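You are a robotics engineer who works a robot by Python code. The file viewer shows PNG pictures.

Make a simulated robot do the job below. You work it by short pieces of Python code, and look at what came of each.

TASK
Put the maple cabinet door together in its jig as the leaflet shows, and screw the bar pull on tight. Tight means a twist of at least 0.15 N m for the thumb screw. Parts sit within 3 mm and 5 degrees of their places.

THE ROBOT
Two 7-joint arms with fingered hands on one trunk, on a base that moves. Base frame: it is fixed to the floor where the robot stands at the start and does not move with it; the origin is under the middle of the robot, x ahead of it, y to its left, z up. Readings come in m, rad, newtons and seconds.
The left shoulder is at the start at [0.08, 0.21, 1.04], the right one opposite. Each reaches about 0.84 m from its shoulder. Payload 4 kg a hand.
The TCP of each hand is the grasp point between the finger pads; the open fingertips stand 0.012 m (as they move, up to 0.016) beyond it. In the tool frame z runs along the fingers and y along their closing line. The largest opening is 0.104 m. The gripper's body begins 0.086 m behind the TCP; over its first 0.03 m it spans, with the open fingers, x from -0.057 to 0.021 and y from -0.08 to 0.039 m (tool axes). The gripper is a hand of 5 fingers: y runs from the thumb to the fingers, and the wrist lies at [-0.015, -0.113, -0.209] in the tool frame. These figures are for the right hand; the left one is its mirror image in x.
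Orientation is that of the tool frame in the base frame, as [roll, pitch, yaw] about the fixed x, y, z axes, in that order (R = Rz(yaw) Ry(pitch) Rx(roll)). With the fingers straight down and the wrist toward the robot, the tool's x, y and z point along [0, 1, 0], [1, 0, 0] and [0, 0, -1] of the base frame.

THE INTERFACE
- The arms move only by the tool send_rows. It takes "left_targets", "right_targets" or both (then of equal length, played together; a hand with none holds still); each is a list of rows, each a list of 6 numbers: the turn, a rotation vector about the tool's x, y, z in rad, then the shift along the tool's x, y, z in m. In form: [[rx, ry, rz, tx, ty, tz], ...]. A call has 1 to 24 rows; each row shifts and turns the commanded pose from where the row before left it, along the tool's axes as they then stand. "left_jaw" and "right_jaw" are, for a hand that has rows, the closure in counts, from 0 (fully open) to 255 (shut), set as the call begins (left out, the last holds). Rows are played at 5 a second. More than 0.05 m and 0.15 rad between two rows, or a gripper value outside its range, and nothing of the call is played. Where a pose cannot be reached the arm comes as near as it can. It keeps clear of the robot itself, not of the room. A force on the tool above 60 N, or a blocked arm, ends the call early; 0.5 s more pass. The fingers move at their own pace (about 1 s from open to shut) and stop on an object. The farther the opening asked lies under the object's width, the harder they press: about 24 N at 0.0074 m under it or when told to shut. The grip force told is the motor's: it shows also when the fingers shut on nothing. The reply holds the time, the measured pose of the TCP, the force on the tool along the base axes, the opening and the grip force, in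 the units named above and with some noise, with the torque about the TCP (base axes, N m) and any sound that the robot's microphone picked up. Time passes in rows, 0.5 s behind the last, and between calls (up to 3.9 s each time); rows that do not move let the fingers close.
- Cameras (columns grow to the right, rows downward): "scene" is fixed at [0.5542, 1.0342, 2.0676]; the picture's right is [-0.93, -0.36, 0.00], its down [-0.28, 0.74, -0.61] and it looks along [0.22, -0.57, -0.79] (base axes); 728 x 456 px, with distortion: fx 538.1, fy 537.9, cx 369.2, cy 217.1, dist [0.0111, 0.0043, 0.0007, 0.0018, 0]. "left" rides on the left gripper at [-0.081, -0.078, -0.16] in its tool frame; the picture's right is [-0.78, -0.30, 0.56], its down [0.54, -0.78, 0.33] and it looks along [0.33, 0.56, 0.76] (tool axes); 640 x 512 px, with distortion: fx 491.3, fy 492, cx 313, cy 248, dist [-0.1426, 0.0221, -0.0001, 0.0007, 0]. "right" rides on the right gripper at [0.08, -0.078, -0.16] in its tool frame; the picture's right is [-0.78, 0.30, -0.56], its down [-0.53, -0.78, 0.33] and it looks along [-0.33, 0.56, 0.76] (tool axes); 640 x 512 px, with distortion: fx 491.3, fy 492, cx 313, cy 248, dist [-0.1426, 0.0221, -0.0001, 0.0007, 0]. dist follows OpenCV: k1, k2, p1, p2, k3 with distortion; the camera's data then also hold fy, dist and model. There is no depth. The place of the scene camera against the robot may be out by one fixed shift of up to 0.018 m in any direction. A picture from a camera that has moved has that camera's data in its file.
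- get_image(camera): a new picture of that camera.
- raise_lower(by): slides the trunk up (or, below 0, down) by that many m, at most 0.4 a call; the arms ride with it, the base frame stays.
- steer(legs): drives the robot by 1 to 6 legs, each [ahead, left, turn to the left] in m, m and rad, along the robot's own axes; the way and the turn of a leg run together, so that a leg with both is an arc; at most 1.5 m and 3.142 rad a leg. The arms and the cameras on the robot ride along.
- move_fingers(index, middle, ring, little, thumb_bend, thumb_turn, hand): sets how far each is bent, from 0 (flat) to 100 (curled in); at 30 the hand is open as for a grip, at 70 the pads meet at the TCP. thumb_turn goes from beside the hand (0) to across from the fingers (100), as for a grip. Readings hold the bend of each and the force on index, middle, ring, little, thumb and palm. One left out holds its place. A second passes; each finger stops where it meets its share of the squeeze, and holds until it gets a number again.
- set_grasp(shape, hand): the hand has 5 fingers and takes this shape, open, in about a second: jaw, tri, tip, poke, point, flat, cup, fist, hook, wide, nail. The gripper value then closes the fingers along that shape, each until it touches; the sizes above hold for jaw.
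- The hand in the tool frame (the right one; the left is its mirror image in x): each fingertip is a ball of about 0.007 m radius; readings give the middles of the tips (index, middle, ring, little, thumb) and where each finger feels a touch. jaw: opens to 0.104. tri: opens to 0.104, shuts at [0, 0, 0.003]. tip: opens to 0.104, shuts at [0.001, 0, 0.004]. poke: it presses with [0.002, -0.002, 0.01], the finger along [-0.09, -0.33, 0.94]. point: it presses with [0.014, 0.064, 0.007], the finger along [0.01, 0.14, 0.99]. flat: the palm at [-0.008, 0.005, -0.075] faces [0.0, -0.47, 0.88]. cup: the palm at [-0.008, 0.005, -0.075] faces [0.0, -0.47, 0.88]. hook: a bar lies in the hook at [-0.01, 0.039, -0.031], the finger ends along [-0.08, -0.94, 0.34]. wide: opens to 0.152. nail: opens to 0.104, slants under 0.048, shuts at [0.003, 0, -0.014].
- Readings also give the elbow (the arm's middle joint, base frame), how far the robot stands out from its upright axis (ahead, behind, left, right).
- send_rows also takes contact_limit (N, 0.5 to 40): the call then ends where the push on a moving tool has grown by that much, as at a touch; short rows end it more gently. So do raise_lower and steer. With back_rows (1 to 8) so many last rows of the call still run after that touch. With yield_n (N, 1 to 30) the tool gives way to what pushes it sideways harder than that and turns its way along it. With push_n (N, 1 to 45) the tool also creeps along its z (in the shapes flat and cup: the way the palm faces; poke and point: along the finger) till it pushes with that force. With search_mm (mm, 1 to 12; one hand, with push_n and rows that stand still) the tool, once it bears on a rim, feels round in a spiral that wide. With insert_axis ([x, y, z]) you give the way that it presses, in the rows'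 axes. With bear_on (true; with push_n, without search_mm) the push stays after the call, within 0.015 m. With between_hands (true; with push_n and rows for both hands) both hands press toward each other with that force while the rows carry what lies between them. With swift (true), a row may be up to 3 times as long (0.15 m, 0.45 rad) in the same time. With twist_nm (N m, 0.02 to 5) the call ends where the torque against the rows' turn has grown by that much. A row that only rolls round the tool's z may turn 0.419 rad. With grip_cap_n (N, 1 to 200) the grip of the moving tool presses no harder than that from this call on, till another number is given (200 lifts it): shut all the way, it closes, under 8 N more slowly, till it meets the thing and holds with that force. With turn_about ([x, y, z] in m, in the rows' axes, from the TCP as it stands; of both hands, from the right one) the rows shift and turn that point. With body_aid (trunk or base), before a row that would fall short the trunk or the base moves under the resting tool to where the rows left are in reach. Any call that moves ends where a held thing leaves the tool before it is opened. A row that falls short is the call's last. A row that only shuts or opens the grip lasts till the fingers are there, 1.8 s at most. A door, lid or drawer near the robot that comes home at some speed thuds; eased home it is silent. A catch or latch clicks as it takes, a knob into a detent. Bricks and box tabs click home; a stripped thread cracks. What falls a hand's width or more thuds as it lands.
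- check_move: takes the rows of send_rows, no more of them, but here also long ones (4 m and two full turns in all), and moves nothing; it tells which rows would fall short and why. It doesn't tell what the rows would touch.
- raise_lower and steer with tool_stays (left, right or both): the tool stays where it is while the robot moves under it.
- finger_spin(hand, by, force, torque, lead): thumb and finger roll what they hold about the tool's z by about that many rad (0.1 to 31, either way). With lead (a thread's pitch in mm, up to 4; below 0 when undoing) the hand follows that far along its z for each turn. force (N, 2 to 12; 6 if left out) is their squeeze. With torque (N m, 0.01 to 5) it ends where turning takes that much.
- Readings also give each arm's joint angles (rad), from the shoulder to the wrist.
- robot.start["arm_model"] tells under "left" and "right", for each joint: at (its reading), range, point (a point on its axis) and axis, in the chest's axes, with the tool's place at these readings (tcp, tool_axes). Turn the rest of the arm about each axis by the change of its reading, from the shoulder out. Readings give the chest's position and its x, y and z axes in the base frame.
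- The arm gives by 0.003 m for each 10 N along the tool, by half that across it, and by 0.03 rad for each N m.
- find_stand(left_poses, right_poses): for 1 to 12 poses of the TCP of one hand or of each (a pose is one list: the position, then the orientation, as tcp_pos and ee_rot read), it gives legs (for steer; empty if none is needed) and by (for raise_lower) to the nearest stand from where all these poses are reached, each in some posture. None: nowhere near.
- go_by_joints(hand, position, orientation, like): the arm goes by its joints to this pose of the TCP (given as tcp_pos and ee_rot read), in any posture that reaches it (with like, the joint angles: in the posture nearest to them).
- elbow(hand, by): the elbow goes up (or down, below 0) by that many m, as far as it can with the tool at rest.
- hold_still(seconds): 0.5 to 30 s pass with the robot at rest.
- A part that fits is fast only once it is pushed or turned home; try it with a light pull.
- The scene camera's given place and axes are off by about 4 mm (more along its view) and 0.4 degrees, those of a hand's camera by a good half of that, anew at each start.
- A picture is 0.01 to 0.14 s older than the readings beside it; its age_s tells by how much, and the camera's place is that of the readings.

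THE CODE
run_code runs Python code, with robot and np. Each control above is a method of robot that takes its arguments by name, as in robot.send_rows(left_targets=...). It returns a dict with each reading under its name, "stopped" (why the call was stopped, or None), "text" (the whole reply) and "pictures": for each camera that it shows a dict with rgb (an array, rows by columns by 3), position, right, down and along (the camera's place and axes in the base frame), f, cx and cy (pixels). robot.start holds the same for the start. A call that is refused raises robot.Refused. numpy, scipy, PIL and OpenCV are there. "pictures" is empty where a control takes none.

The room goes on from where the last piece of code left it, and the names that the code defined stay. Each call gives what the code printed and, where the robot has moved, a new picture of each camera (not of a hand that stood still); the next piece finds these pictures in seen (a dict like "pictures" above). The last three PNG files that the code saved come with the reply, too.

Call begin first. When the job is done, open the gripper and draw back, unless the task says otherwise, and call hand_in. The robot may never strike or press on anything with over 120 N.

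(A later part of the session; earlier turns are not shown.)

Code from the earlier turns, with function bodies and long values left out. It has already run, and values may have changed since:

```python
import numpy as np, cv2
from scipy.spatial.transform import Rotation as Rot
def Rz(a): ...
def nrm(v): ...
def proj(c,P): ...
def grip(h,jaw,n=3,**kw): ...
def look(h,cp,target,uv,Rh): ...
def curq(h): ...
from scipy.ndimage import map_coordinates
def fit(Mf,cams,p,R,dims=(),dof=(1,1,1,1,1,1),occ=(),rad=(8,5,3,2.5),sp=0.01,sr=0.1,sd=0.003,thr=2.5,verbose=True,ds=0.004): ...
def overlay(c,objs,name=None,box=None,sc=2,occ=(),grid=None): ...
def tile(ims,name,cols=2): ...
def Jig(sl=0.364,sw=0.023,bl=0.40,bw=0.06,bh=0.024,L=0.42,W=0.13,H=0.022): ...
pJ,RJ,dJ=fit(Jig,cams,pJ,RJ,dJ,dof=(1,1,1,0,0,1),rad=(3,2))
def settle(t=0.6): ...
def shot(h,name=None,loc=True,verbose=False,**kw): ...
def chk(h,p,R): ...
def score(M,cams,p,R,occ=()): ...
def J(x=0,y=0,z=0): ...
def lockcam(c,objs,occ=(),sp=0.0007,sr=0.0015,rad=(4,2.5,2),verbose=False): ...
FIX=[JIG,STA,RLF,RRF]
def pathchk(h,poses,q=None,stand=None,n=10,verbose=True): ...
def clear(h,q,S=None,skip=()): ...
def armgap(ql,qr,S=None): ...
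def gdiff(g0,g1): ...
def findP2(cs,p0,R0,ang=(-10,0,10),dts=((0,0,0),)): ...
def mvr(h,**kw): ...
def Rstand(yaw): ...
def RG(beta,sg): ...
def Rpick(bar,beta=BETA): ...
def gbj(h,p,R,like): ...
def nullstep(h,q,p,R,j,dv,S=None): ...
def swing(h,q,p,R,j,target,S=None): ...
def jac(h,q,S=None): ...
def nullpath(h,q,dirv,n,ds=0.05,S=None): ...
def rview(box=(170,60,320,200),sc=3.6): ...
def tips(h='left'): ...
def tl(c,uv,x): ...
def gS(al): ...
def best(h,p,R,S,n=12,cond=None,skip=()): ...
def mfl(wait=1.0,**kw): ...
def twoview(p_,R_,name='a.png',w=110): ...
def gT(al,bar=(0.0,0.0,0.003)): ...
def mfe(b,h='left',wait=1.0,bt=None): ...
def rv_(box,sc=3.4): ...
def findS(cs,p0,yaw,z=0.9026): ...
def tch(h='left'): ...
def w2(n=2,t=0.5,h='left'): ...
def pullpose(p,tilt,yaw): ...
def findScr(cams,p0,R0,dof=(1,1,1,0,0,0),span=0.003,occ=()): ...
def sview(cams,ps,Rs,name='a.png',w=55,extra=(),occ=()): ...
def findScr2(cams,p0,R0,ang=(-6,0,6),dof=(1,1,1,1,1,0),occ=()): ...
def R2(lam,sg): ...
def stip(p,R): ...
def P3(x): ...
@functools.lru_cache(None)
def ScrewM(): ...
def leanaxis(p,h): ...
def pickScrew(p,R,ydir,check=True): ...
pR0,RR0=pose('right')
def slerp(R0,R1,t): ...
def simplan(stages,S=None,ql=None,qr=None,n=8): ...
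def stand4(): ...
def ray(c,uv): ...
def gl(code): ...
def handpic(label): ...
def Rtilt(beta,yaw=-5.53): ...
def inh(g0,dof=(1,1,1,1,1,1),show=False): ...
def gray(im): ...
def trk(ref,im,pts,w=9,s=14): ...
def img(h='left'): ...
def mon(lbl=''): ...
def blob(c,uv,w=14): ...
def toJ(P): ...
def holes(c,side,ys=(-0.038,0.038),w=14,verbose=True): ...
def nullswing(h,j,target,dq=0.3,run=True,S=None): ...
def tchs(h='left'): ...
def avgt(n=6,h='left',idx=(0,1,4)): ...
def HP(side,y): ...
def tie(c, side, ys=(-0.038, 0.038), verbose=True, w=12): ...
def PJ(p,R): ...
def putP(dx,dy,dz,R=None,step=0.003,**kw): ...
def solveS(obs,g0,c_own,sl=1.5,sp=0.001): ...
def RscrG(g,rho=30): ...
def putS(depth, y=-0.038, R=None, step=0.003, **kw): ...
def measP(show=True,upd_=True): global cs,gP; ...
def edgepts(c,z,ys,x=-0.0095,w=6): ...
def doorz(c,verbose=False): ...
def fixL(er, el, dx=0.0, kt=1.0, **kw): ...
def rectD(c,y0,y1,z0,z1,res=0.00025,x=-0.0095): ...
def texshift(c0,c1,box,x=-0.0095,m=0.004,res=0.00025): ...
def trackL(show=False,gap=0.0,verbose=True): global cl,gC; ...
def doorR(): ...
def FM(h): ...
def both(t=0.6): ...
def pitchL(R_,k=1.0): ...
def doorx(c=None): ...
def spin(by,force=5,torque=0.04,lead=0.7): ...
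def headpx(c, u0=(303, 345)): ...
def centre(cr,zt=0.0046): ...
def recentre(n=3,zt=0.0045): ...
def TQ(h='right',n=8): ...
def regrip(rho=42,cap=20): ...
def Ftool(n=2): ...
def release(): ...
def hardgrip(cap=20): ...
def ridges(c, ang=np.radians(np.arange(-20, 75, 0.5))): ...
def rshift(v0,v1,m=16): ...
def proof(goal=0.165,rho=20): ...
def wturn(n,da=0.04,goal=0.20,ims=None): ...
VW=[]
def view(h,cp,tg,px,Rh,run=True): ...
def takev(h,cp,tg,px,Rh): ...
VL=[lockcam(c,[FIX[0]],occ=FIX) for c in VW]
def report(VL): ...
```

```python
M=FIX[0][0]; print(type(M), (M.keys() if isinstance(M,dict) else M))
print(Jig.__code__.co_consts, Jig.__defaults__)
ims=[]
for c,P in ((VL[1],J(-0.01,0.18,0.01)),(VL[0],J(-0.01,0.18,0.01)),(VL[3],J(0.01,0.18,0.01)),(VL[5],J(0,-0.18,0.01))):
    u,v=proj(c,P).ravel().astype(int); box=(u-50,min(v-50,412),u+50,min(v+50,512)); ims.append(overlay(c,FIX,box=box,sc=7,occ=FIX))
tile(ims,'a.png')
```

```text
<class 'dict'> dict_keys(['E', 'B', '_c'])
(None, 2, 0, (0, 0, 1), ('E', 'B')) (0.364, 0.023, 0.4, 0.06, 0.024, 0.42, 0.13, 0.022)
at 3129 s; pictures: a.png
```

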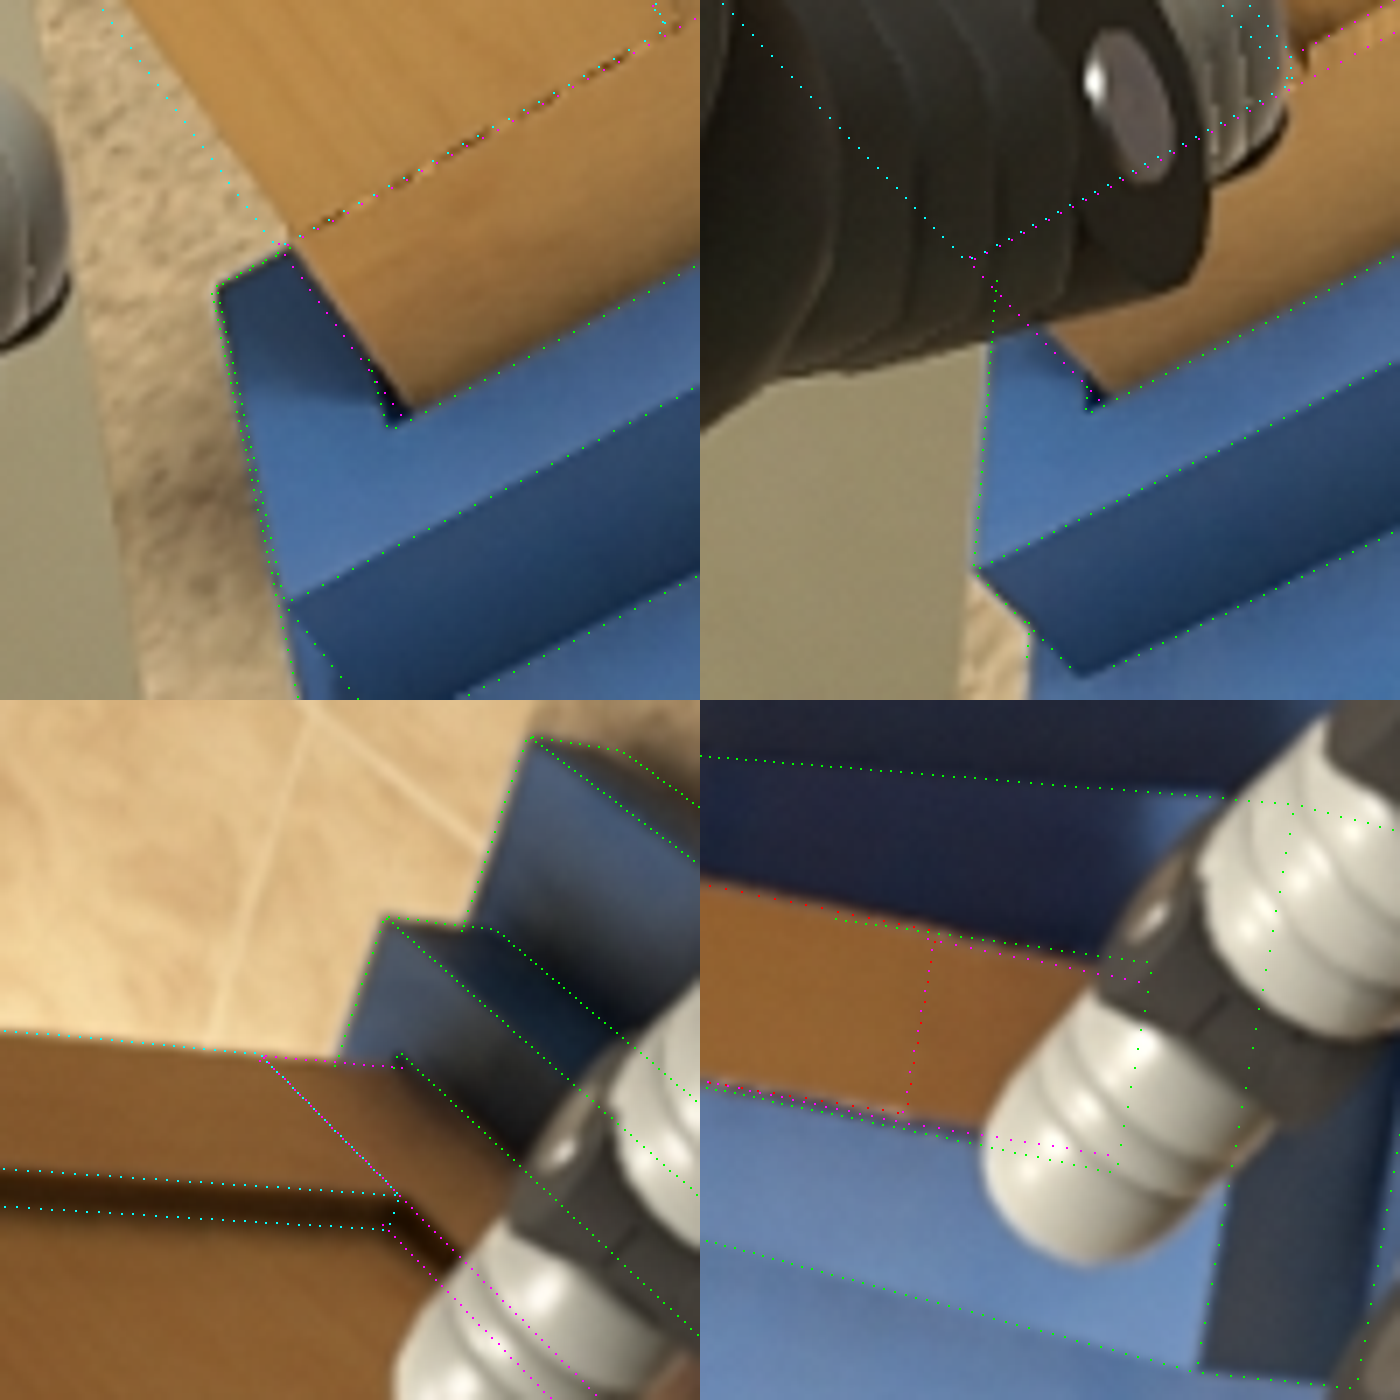

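```python
c=takev('right',J(0.0,-0.50,0.27),J(0,-0.18,0.125),(150,215),Rz(30)@RR0); lockcam(c,[FIX[0]],occ=FIX)
def edge_at(c,P,t3,n3,w=7):
    g=cv2.GaussianBlur(c['rgb'].astype(np.float32),(0,0),0.7); uv=proj(c,P).ravel(); t=nrm(proj(c,P+t3*0.002).ravel()-uv); n=np.array([-t[1],t[0]])
    if not(9<uv[0]<631 and 9<uv[1]<503): return np.nan
    s=np.arange(-w,w+0.01,0.25); prof=np.array([np.mean([map_coordinates(g[...,ch],[(uv+k*t)[1]+s*n[1],(uv+k*t)[0]+s*n[0]],order=1) for k in (-2,0,2)],0) for ch in range(3)])
    d=np.linalg.norm(np.gradient(prof,axis=1),axis=0); i=np.argmax(d[3:-3])+3; ww=d[max(i-4,0):i+5]**2; s0=(s[max(i-4,0):i+5]*ww).sum()/ww.sum()
    return s0/((proj(c,P+n3*0.001).ravel()-uv)@n)
def lean(c):
    for z in (0.015,0.04,0.07,0.10,0.13,0.16,0.178,0.195,0.215,0.23):
        e=[edge_at(c,J(sx*0.0095,-0.1812,z),RJ[:,2],RJ[:,0]) for sx in (-1,1)]; print('z %.0f front %.2f back %.2f mid %.2f'%(z*1000,e[0],e[1],(e[0]+e[1])/2))
lean(c); overlay(c,FIX,name='a.png',box=(0,100,400,400),sc=4,occ=FIX)
```

```text
right [ -39. -362.  135.] err 0.0000 mg 0.30 [ 0.76 -0.86  0.63  2.08  1.59 -1.56  0.1 ] (0.115, 'table', 14) gap 0.186
z 15 front -1.01 back 0.58 mid -0.22
z 40 front 0.04 back 0.82 mid 0.43
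z 70 front 0.96 back 0.78 mid 0.87
z 100 front 1.05 back 0.89 mid 0.97
z 130 front 1.00 back 0.72 mid 0.86
z 160 front 0.84 back 3.13 mid 1.98
z 178 front 0.92 back 2.85 mid 1.89
z 195 front 1.07 back 2.74 mid 1.90
z 215 front 1.02 back 0.74 mid 0.88
z 230 front nan back nan mid nan
at 3131 s; pictures: scene, right, a.png
```

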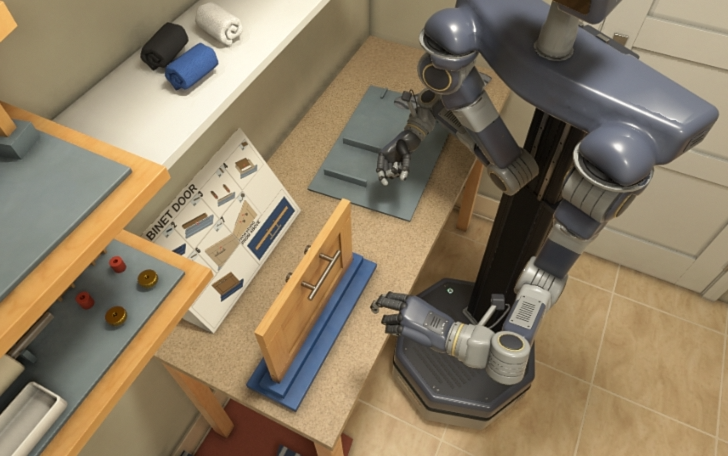

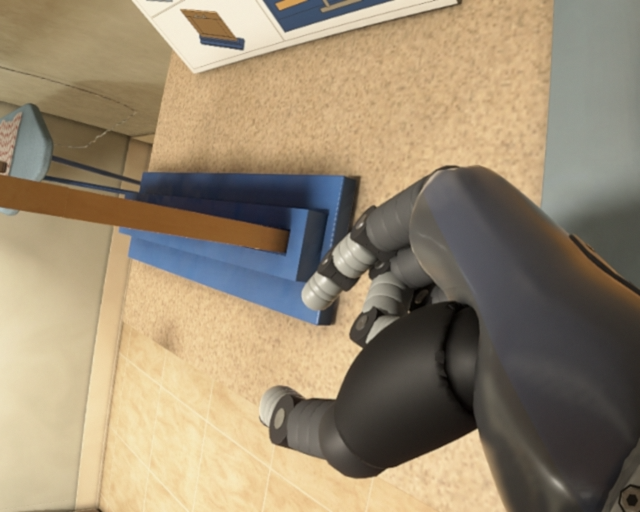

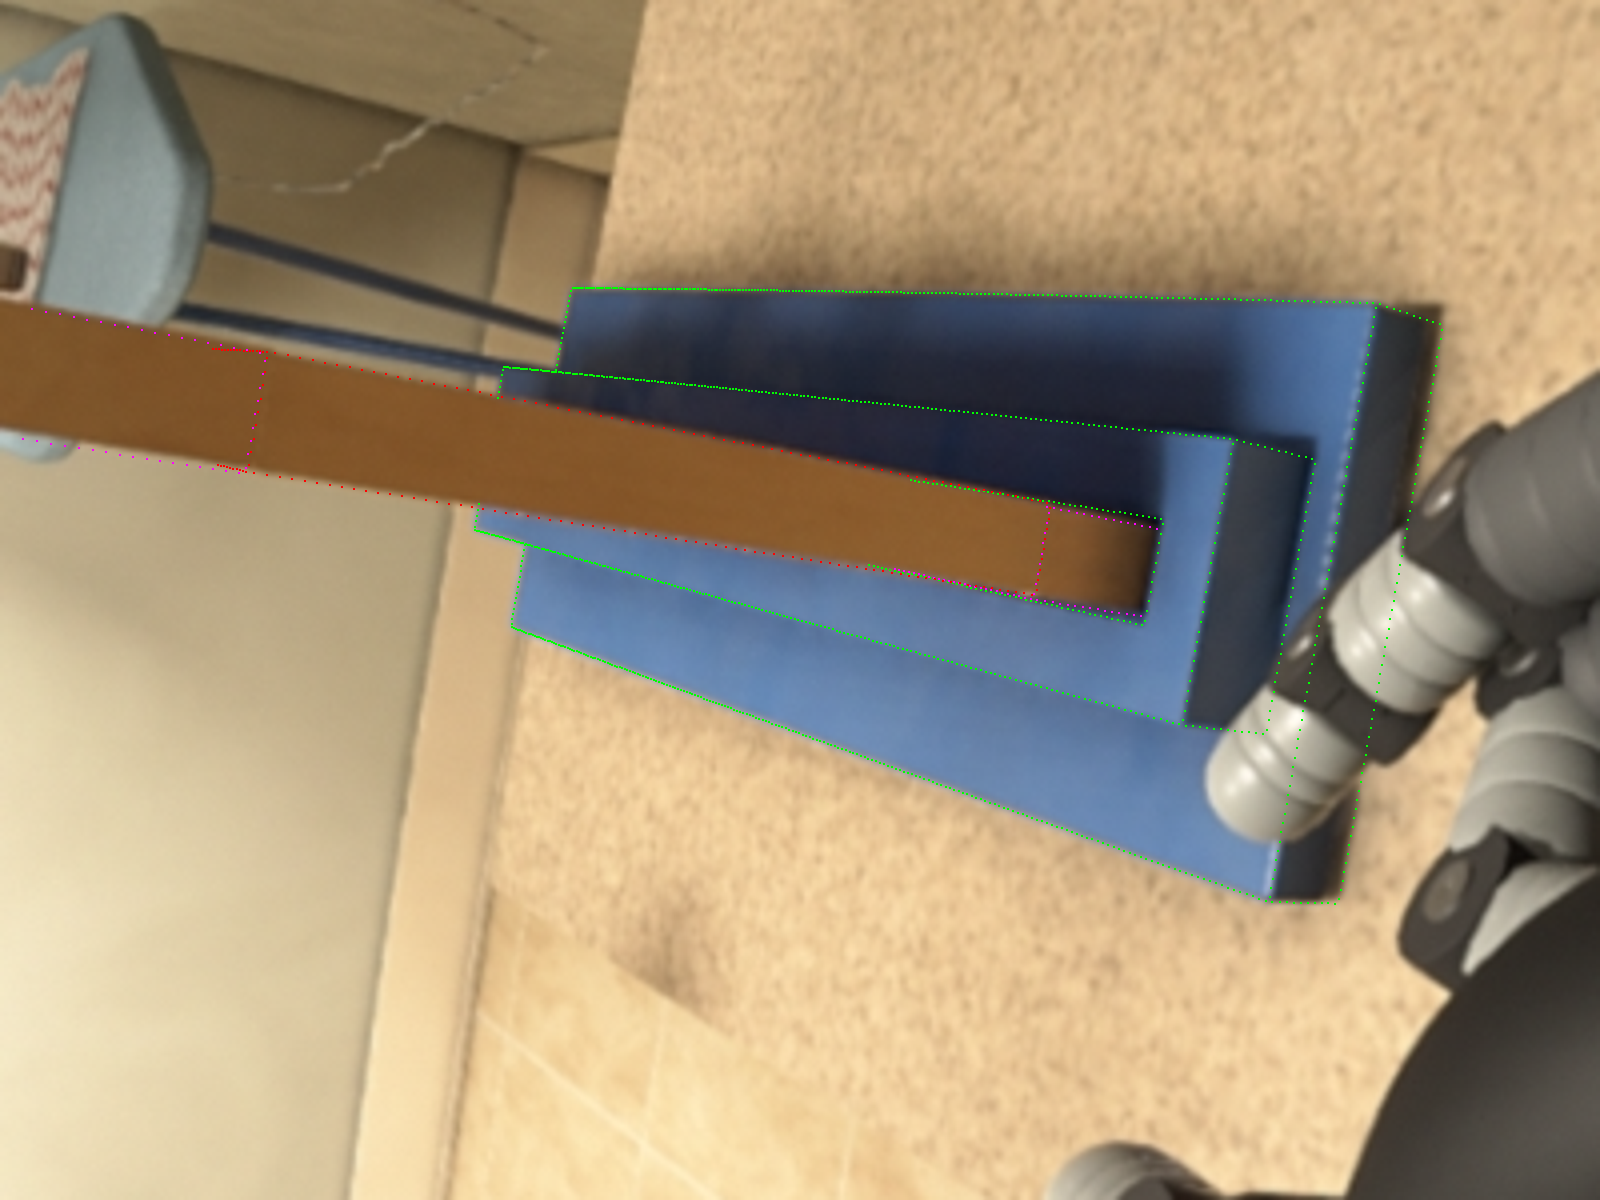

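```python
def ends_y(c,sy,zs=(0.006,0.015,0.024,0.04,0.07,0.10,0.13,0.16,0.178,0.195,0.215,0.23),x=-0.0087):
    print('end',sy,[(int(z*1000),round(float(edge_at(c,J(x,sy*0.18,z),RJ[:,2],RJ[:,1],w=5)),1)) for z in zs])
def jig_y(c,sy):
    print('  jig end',sy,[round(float(edge_at(c,J(x,sy*0.2,0.0),RJ[:,0],RJ[:,1],w=4)),1) for x in (-0.025,-0.015,0.015,0.025)],'slot end',[round(float(edge_at(c,J(x,sy*0.182,0.0),RJ[:,0],RJ[:,1],w=2)),1) for x in (-0.008,)])
cA=takev('left',J(-0.30,0.16,0.20),J(0,0.18,0.11),(470,280),Rtilt(45)); lockcam(cA,[FIX[0]],occ=FIX); ends_y(cA,1); jig_y(cA,1)
mvr('left',p=J(-0.19,0.0,0.19),R=Rtilt(45),step=0.02,rstep=0.07)
mvr('right',p=J(0.05,-0.36,0.20),R=Rz(20)@RR0,step=0.02,rstep=0.06)
cB=takev('left',J(-0.30,-0.15,0.22),J(0,-0.18,0.11),(470,280),Rtilt(45)); lockcam(cB,[FIX[0]],occ=FIX); ends_y(cB,-1); jig_y(cB,-1)
tile([overlay(c,FIX,box=(260,40,640,512),sc=2.2,occ=FIX) for c in (cA,cB)],'a.png')
```

```text
left [-125.  232.  157.] err 0.0001 mg 0.33 [ 0.32  0.96 -0.11  0.36  1.66 -1.38 -1.81] (0.119, 'door', 13) gap 0.188
end 1 [(6, -0.8), (15, -1.0), (24, -1.0), (40, -1.7), (70, -1.7), (100, -2.1), (130, -1.5), (160, -1.9), (178, -1.8), (195, -1.9), (215, -1.8), (230, -1.9)]
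  jig end 1 [-0.4, -0.3, 2.5, -0.3] slot end [-0.1]
left [-119. -107.  163.] err 0.0000 mg 0.57 [-0.12 -0.07  0.09  1.82  1.41 -1.25 -1.28] (0.091, 'door', 13) gap 0.212
end -1 [(6, -1.4), (15, -0.5), (24, -0.6), (40, -0.8), (70, -1.0), (100, -0.6), (130, -0.6), (160, -0.6), (178, -0.6), (195, -1.1), (215, -1.0), (230, -1.0)]
  jig end -1 [-2.3, -2.4, -2.6, -2.5] slot end [-0.2]
at 3143 s; pictures: scene, right, left, a.png
```

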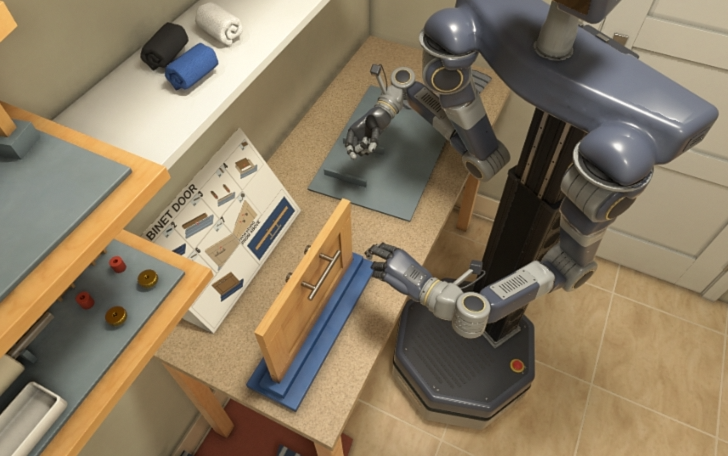

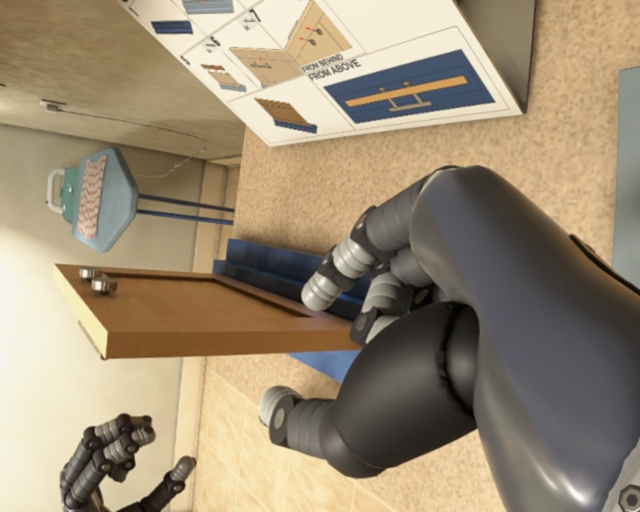

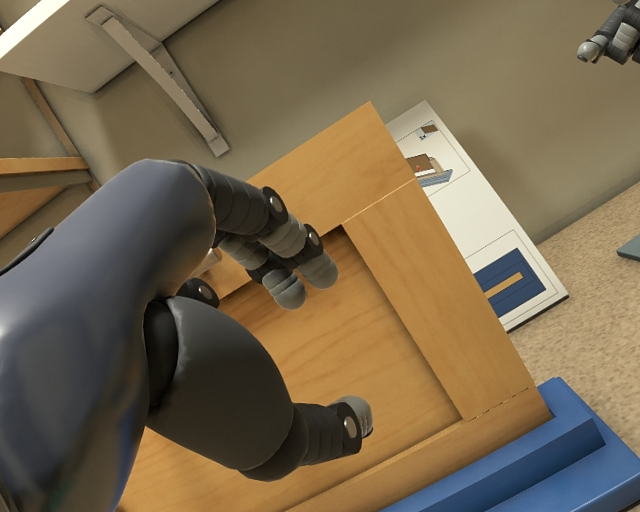

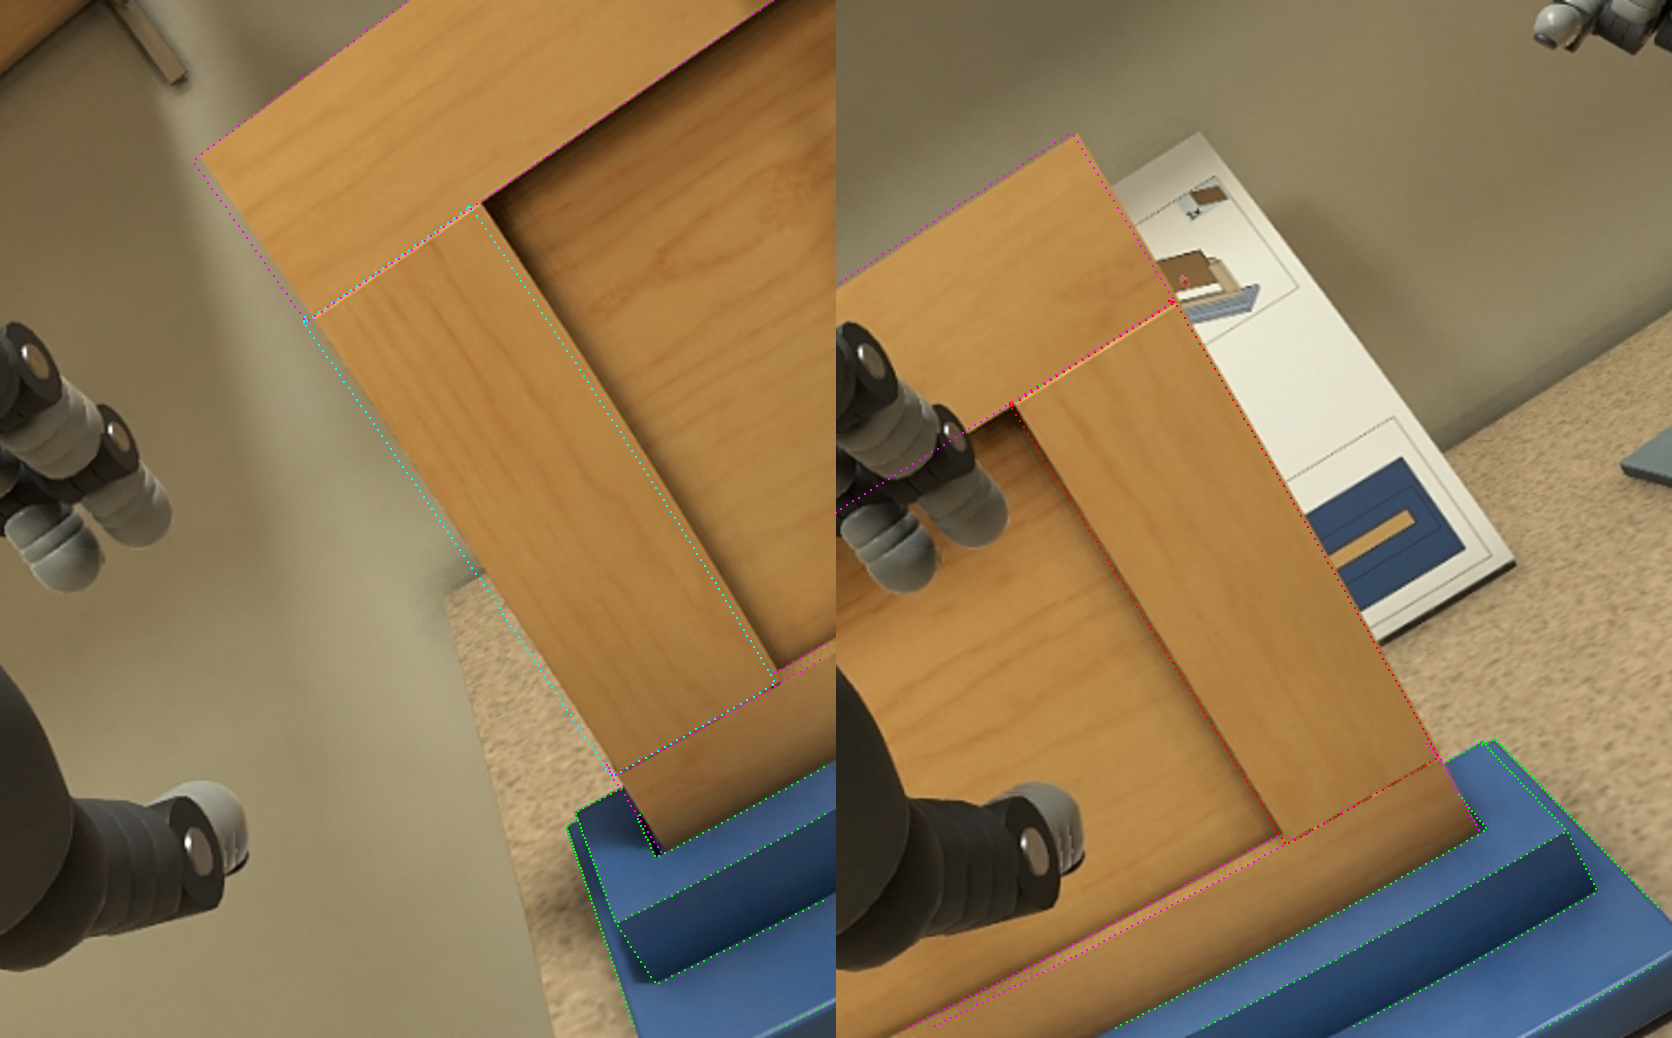

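```python
mvr('left',p=J(-0.16,-0.02,0.27),R=Rtilt(30),step=0.02,rstep=0.07)
p,R=view('left',J(-0.004,-0.03,0.46),J(0,0,0.21),(470,270),Rtilt(-25))
print(chk('left',p,R))
```

```text
left [  5.  54. 285.] err 0.0000 mg 0.41 [-0.16  1.61 -1.23  0.59  1.37 -1.56 -0.33] (0.056, 'door', 13) gap 0.250
every row is in reach
at 3145 s; pictures: scene, left
```

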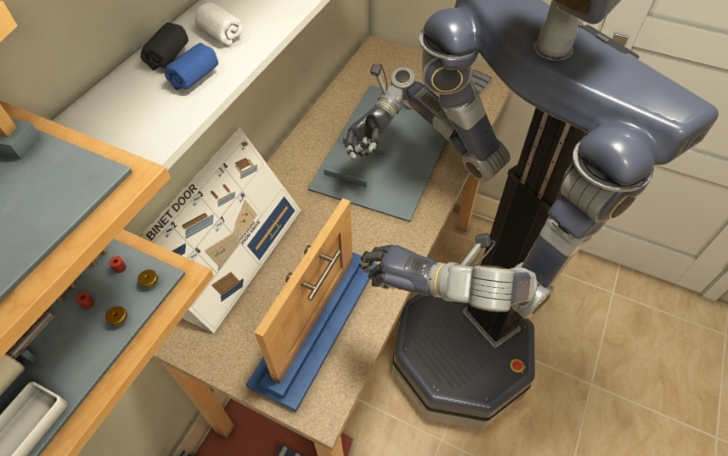

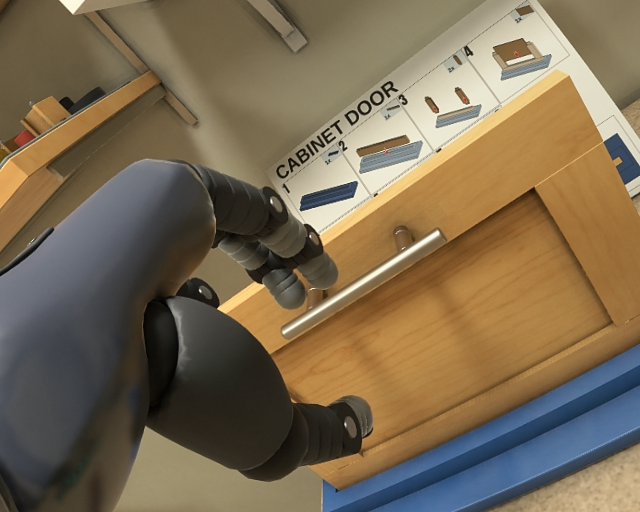

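```python
import inspect
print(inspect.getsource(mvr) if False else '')
r=robot.hold_still(seconds=0.5)
print(r['text'])
im=robot.get_image(camera='scene')
from PIL import Image
a=im['pictures']['scene']['rgb']; b=robot.start['pictures']['scene']['rgb']
Image.fromarray(np.vstack([b,a]).astype(np.uint8)).resize((1092,1368),Image.LANCZOS).save('cmp.png')
```

```text
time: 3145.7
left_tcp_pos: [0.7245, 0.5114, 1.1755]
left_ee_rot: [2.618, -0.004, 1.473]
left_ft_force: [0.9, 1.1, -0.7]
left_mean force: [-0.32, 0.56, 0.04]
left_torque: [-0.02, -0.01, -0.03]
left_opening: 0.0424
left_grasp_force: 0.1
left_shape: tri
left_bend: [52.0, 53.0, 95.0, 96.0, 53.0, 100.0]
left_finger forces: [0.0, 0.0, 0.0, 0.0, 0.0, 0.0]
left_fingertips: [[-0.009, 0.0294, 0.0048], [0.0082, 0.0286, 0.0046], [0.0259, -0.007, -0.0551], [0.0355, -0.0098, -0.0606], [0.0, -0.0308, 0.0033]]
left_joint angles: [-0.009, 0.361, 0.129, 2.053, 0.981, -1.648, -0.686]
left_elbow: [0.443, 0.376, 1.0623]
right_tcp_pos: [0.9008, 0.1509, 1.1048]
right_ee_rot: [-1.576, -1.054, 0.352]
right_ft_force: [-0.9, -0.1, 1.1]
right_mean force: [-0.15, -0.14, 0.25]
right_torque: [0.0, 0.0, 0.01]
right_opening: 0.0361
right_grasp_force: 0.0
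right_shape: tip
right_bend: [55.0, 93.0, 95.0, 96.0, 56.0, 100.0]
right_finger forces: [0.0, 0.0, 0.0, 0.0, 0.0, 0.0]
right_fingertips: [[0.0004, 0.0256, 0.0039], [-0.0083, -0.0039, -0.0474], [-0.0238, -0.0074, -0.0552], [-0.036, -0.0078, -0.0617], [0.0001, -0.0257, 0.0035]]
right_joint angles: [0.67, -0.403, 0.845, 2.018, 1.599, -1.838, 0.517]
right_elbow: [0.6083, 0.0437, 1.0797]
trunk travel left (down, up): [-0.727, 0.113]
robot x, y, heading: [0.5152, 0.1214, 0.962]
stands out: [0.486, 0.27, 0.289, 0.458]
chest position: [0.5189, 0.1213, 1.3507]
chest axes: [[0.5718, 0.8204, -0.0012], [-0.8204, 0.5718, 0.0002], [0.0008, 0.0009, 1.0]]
at 3146 s; pictures: scene, cmp.png
```

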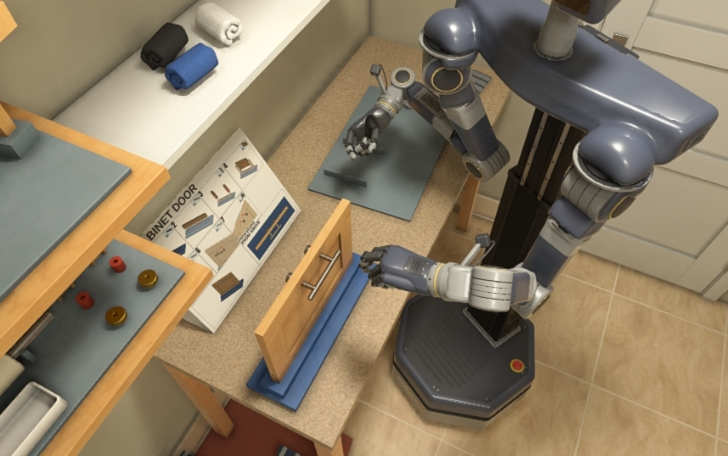

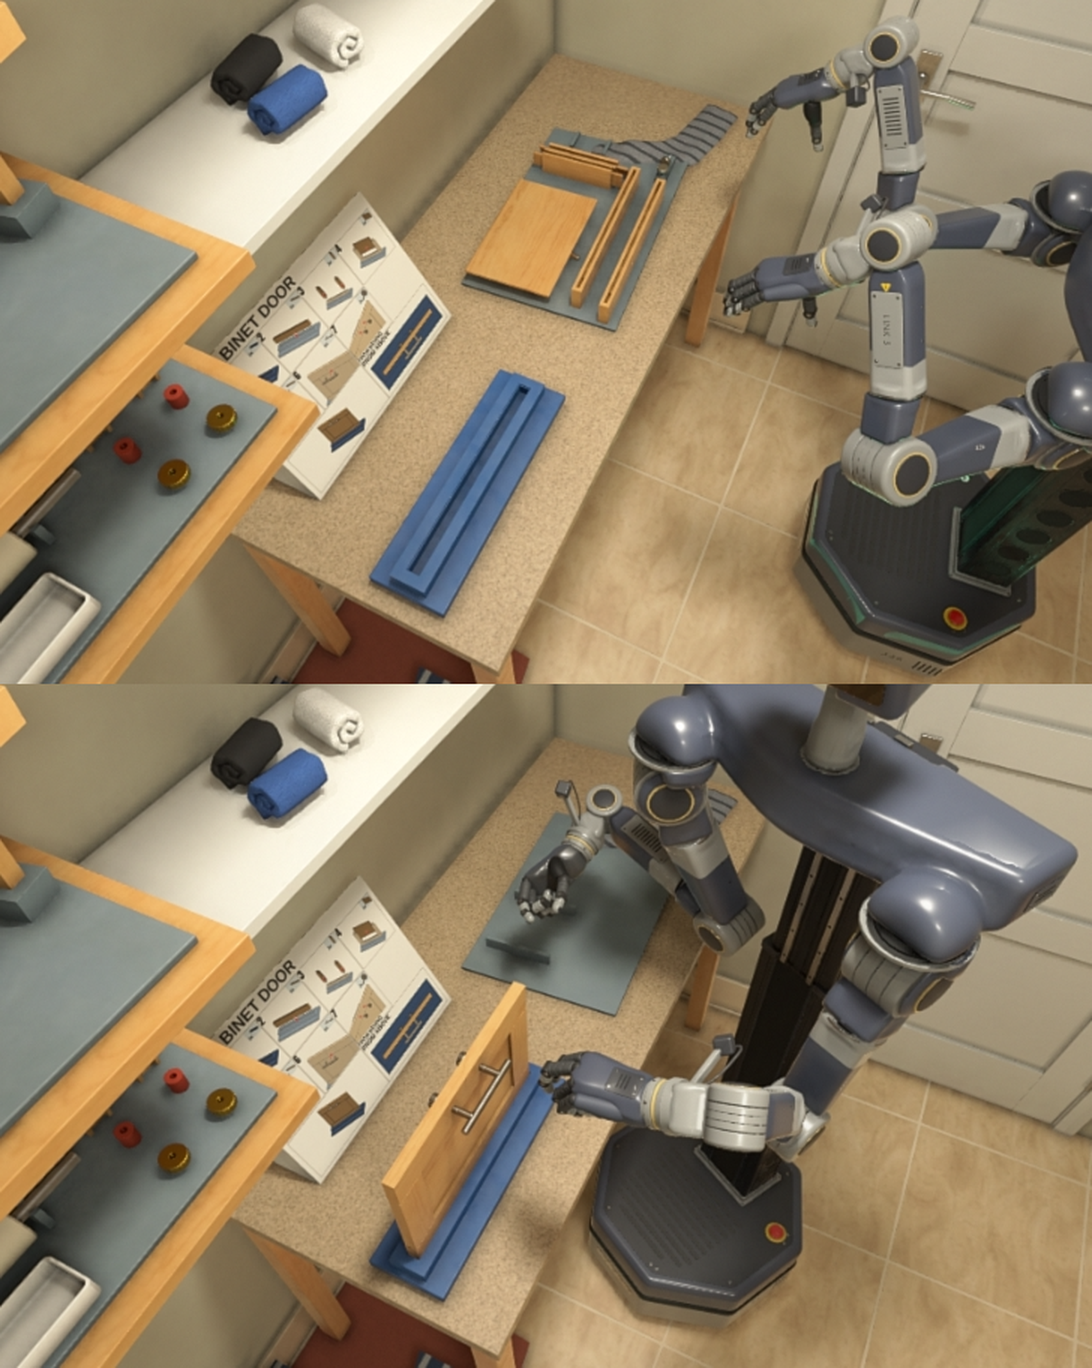

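```python
grip('left',0,3); grip('right',0,3)
r=mvr('left',p=J(-0.22,-0.01,0.30),R=Rtilt(35))
print(r['stopped'] if isinstance(r,dict) else r)
r=robot.hold_still(seconds=1.0)
print(r['text'])
print(toJ(np.array(r['left_tcp_pos'])),toJ(np.array(r['right_tcp_pos'])))
```

```text
None
time: 3159.1
left_tcp_pos: [0.6637, 0.5276, 1.2058]
left_ee_rot: [2.529, -0.007, 1.469]
left_ft_force: [-1.0, 0.1, 0.2]
left_mean force: [0.28, -0.07, 0.02]
left_torque: [0.02, 0.0, 0.0]
left_opening: 0.095
left_grasp_force: 0.2
left_shape: tri
left_bend: [31.0, 30.0, 95.0, 96.0, 35.0, 97.0]
left_finger forces: [0.0, 0.1, 0.0, 0.0, 0.1, 0.0]
left_fingertips: [[-0.0082, 0.0577, 0.0023], [0.0085, 0.059, 0.0048], [0.0259, -0.007, -0.0551], [0.0355, -0.0098, -0.0606], [0.0004, -0.0587, 0.0006]]
left_joint angles: [0.147, 0.386, 0.258, 2.091, 1.215, -1.805, -0.714]
left_elbow: [0.4382, 0.3899, 1.0667]
right_tcp_pos: [0.9006, 0.1508, 1.1049]
right_ee_rot: [-1.576, -1.054, 0.352]
right_ft_force: [0.4, 0.0, -0.9]
right_mean force: [0.06, 0.03, -0.03]
right_torque: [0.0, -0.02, -0.02]
right_opening: 0.0974
right_grasp_force: 0.1
right_shape: tip
right_bend: [30.0, 93.0, 95.0, 96.0, 35.0, 97.0]
right_finger forces: [0.1, 0.0, 0.0, 0.1, 0.0, 0.0]
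right_fingertips: [[0.0002, 0.0582, 0.0018], [-0.0083, -0.0039, -0.0474], [-0.0238, -0.0074, -0.0552], [-0.036, -0.0078, -0.0617], [-0.0003, -0.0592, 0.0013]]
right_joint angles: [0.67, -0.403, 0.845, 2.018, 1.599, -1.838, 0.517]
right_elbow: [0.6083, 0.0437, 1.0797]
trunk travel left (down, up): [-0.727, 0.113]
robot x, y, heading: [0.5152, 0.1214, 0.962]
stands out: [0.464, 0.27, 0.358, 0.458]
chest position: [0.5187, 0.1213, 1.3507]
chest axes: [[0.5718, 0.8204, -0.0011], [-0.8204, 0.5718, 0.0], [0.0007, 0.0009, 1.0]]
[-0.221  -0.0092  0.3004] [ 0.0511 -0.3614  0.1995]
at 3159 s; pictures: scene, right, left
```

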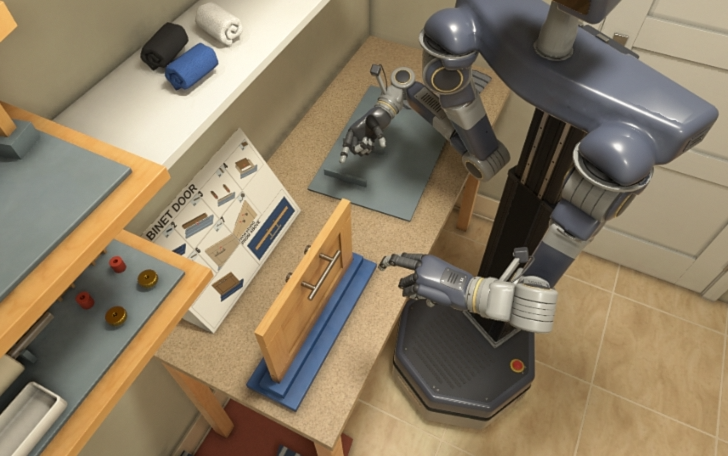

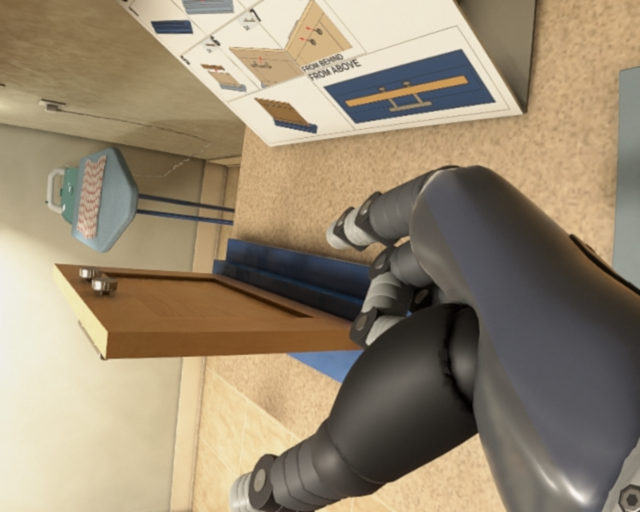

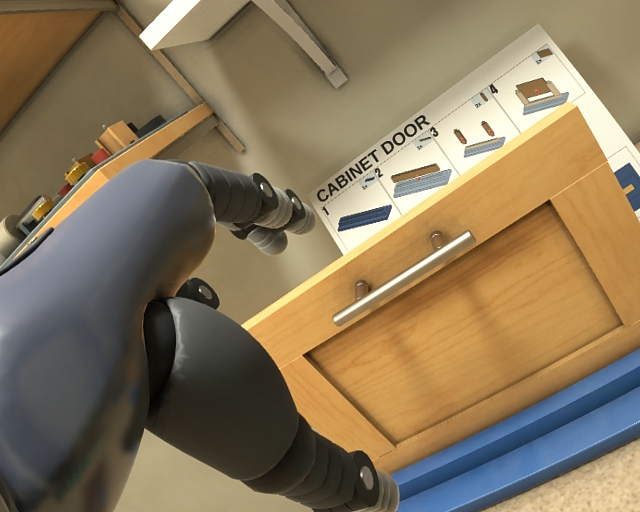

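Request:
hand_in()

```text
Handed in.
```

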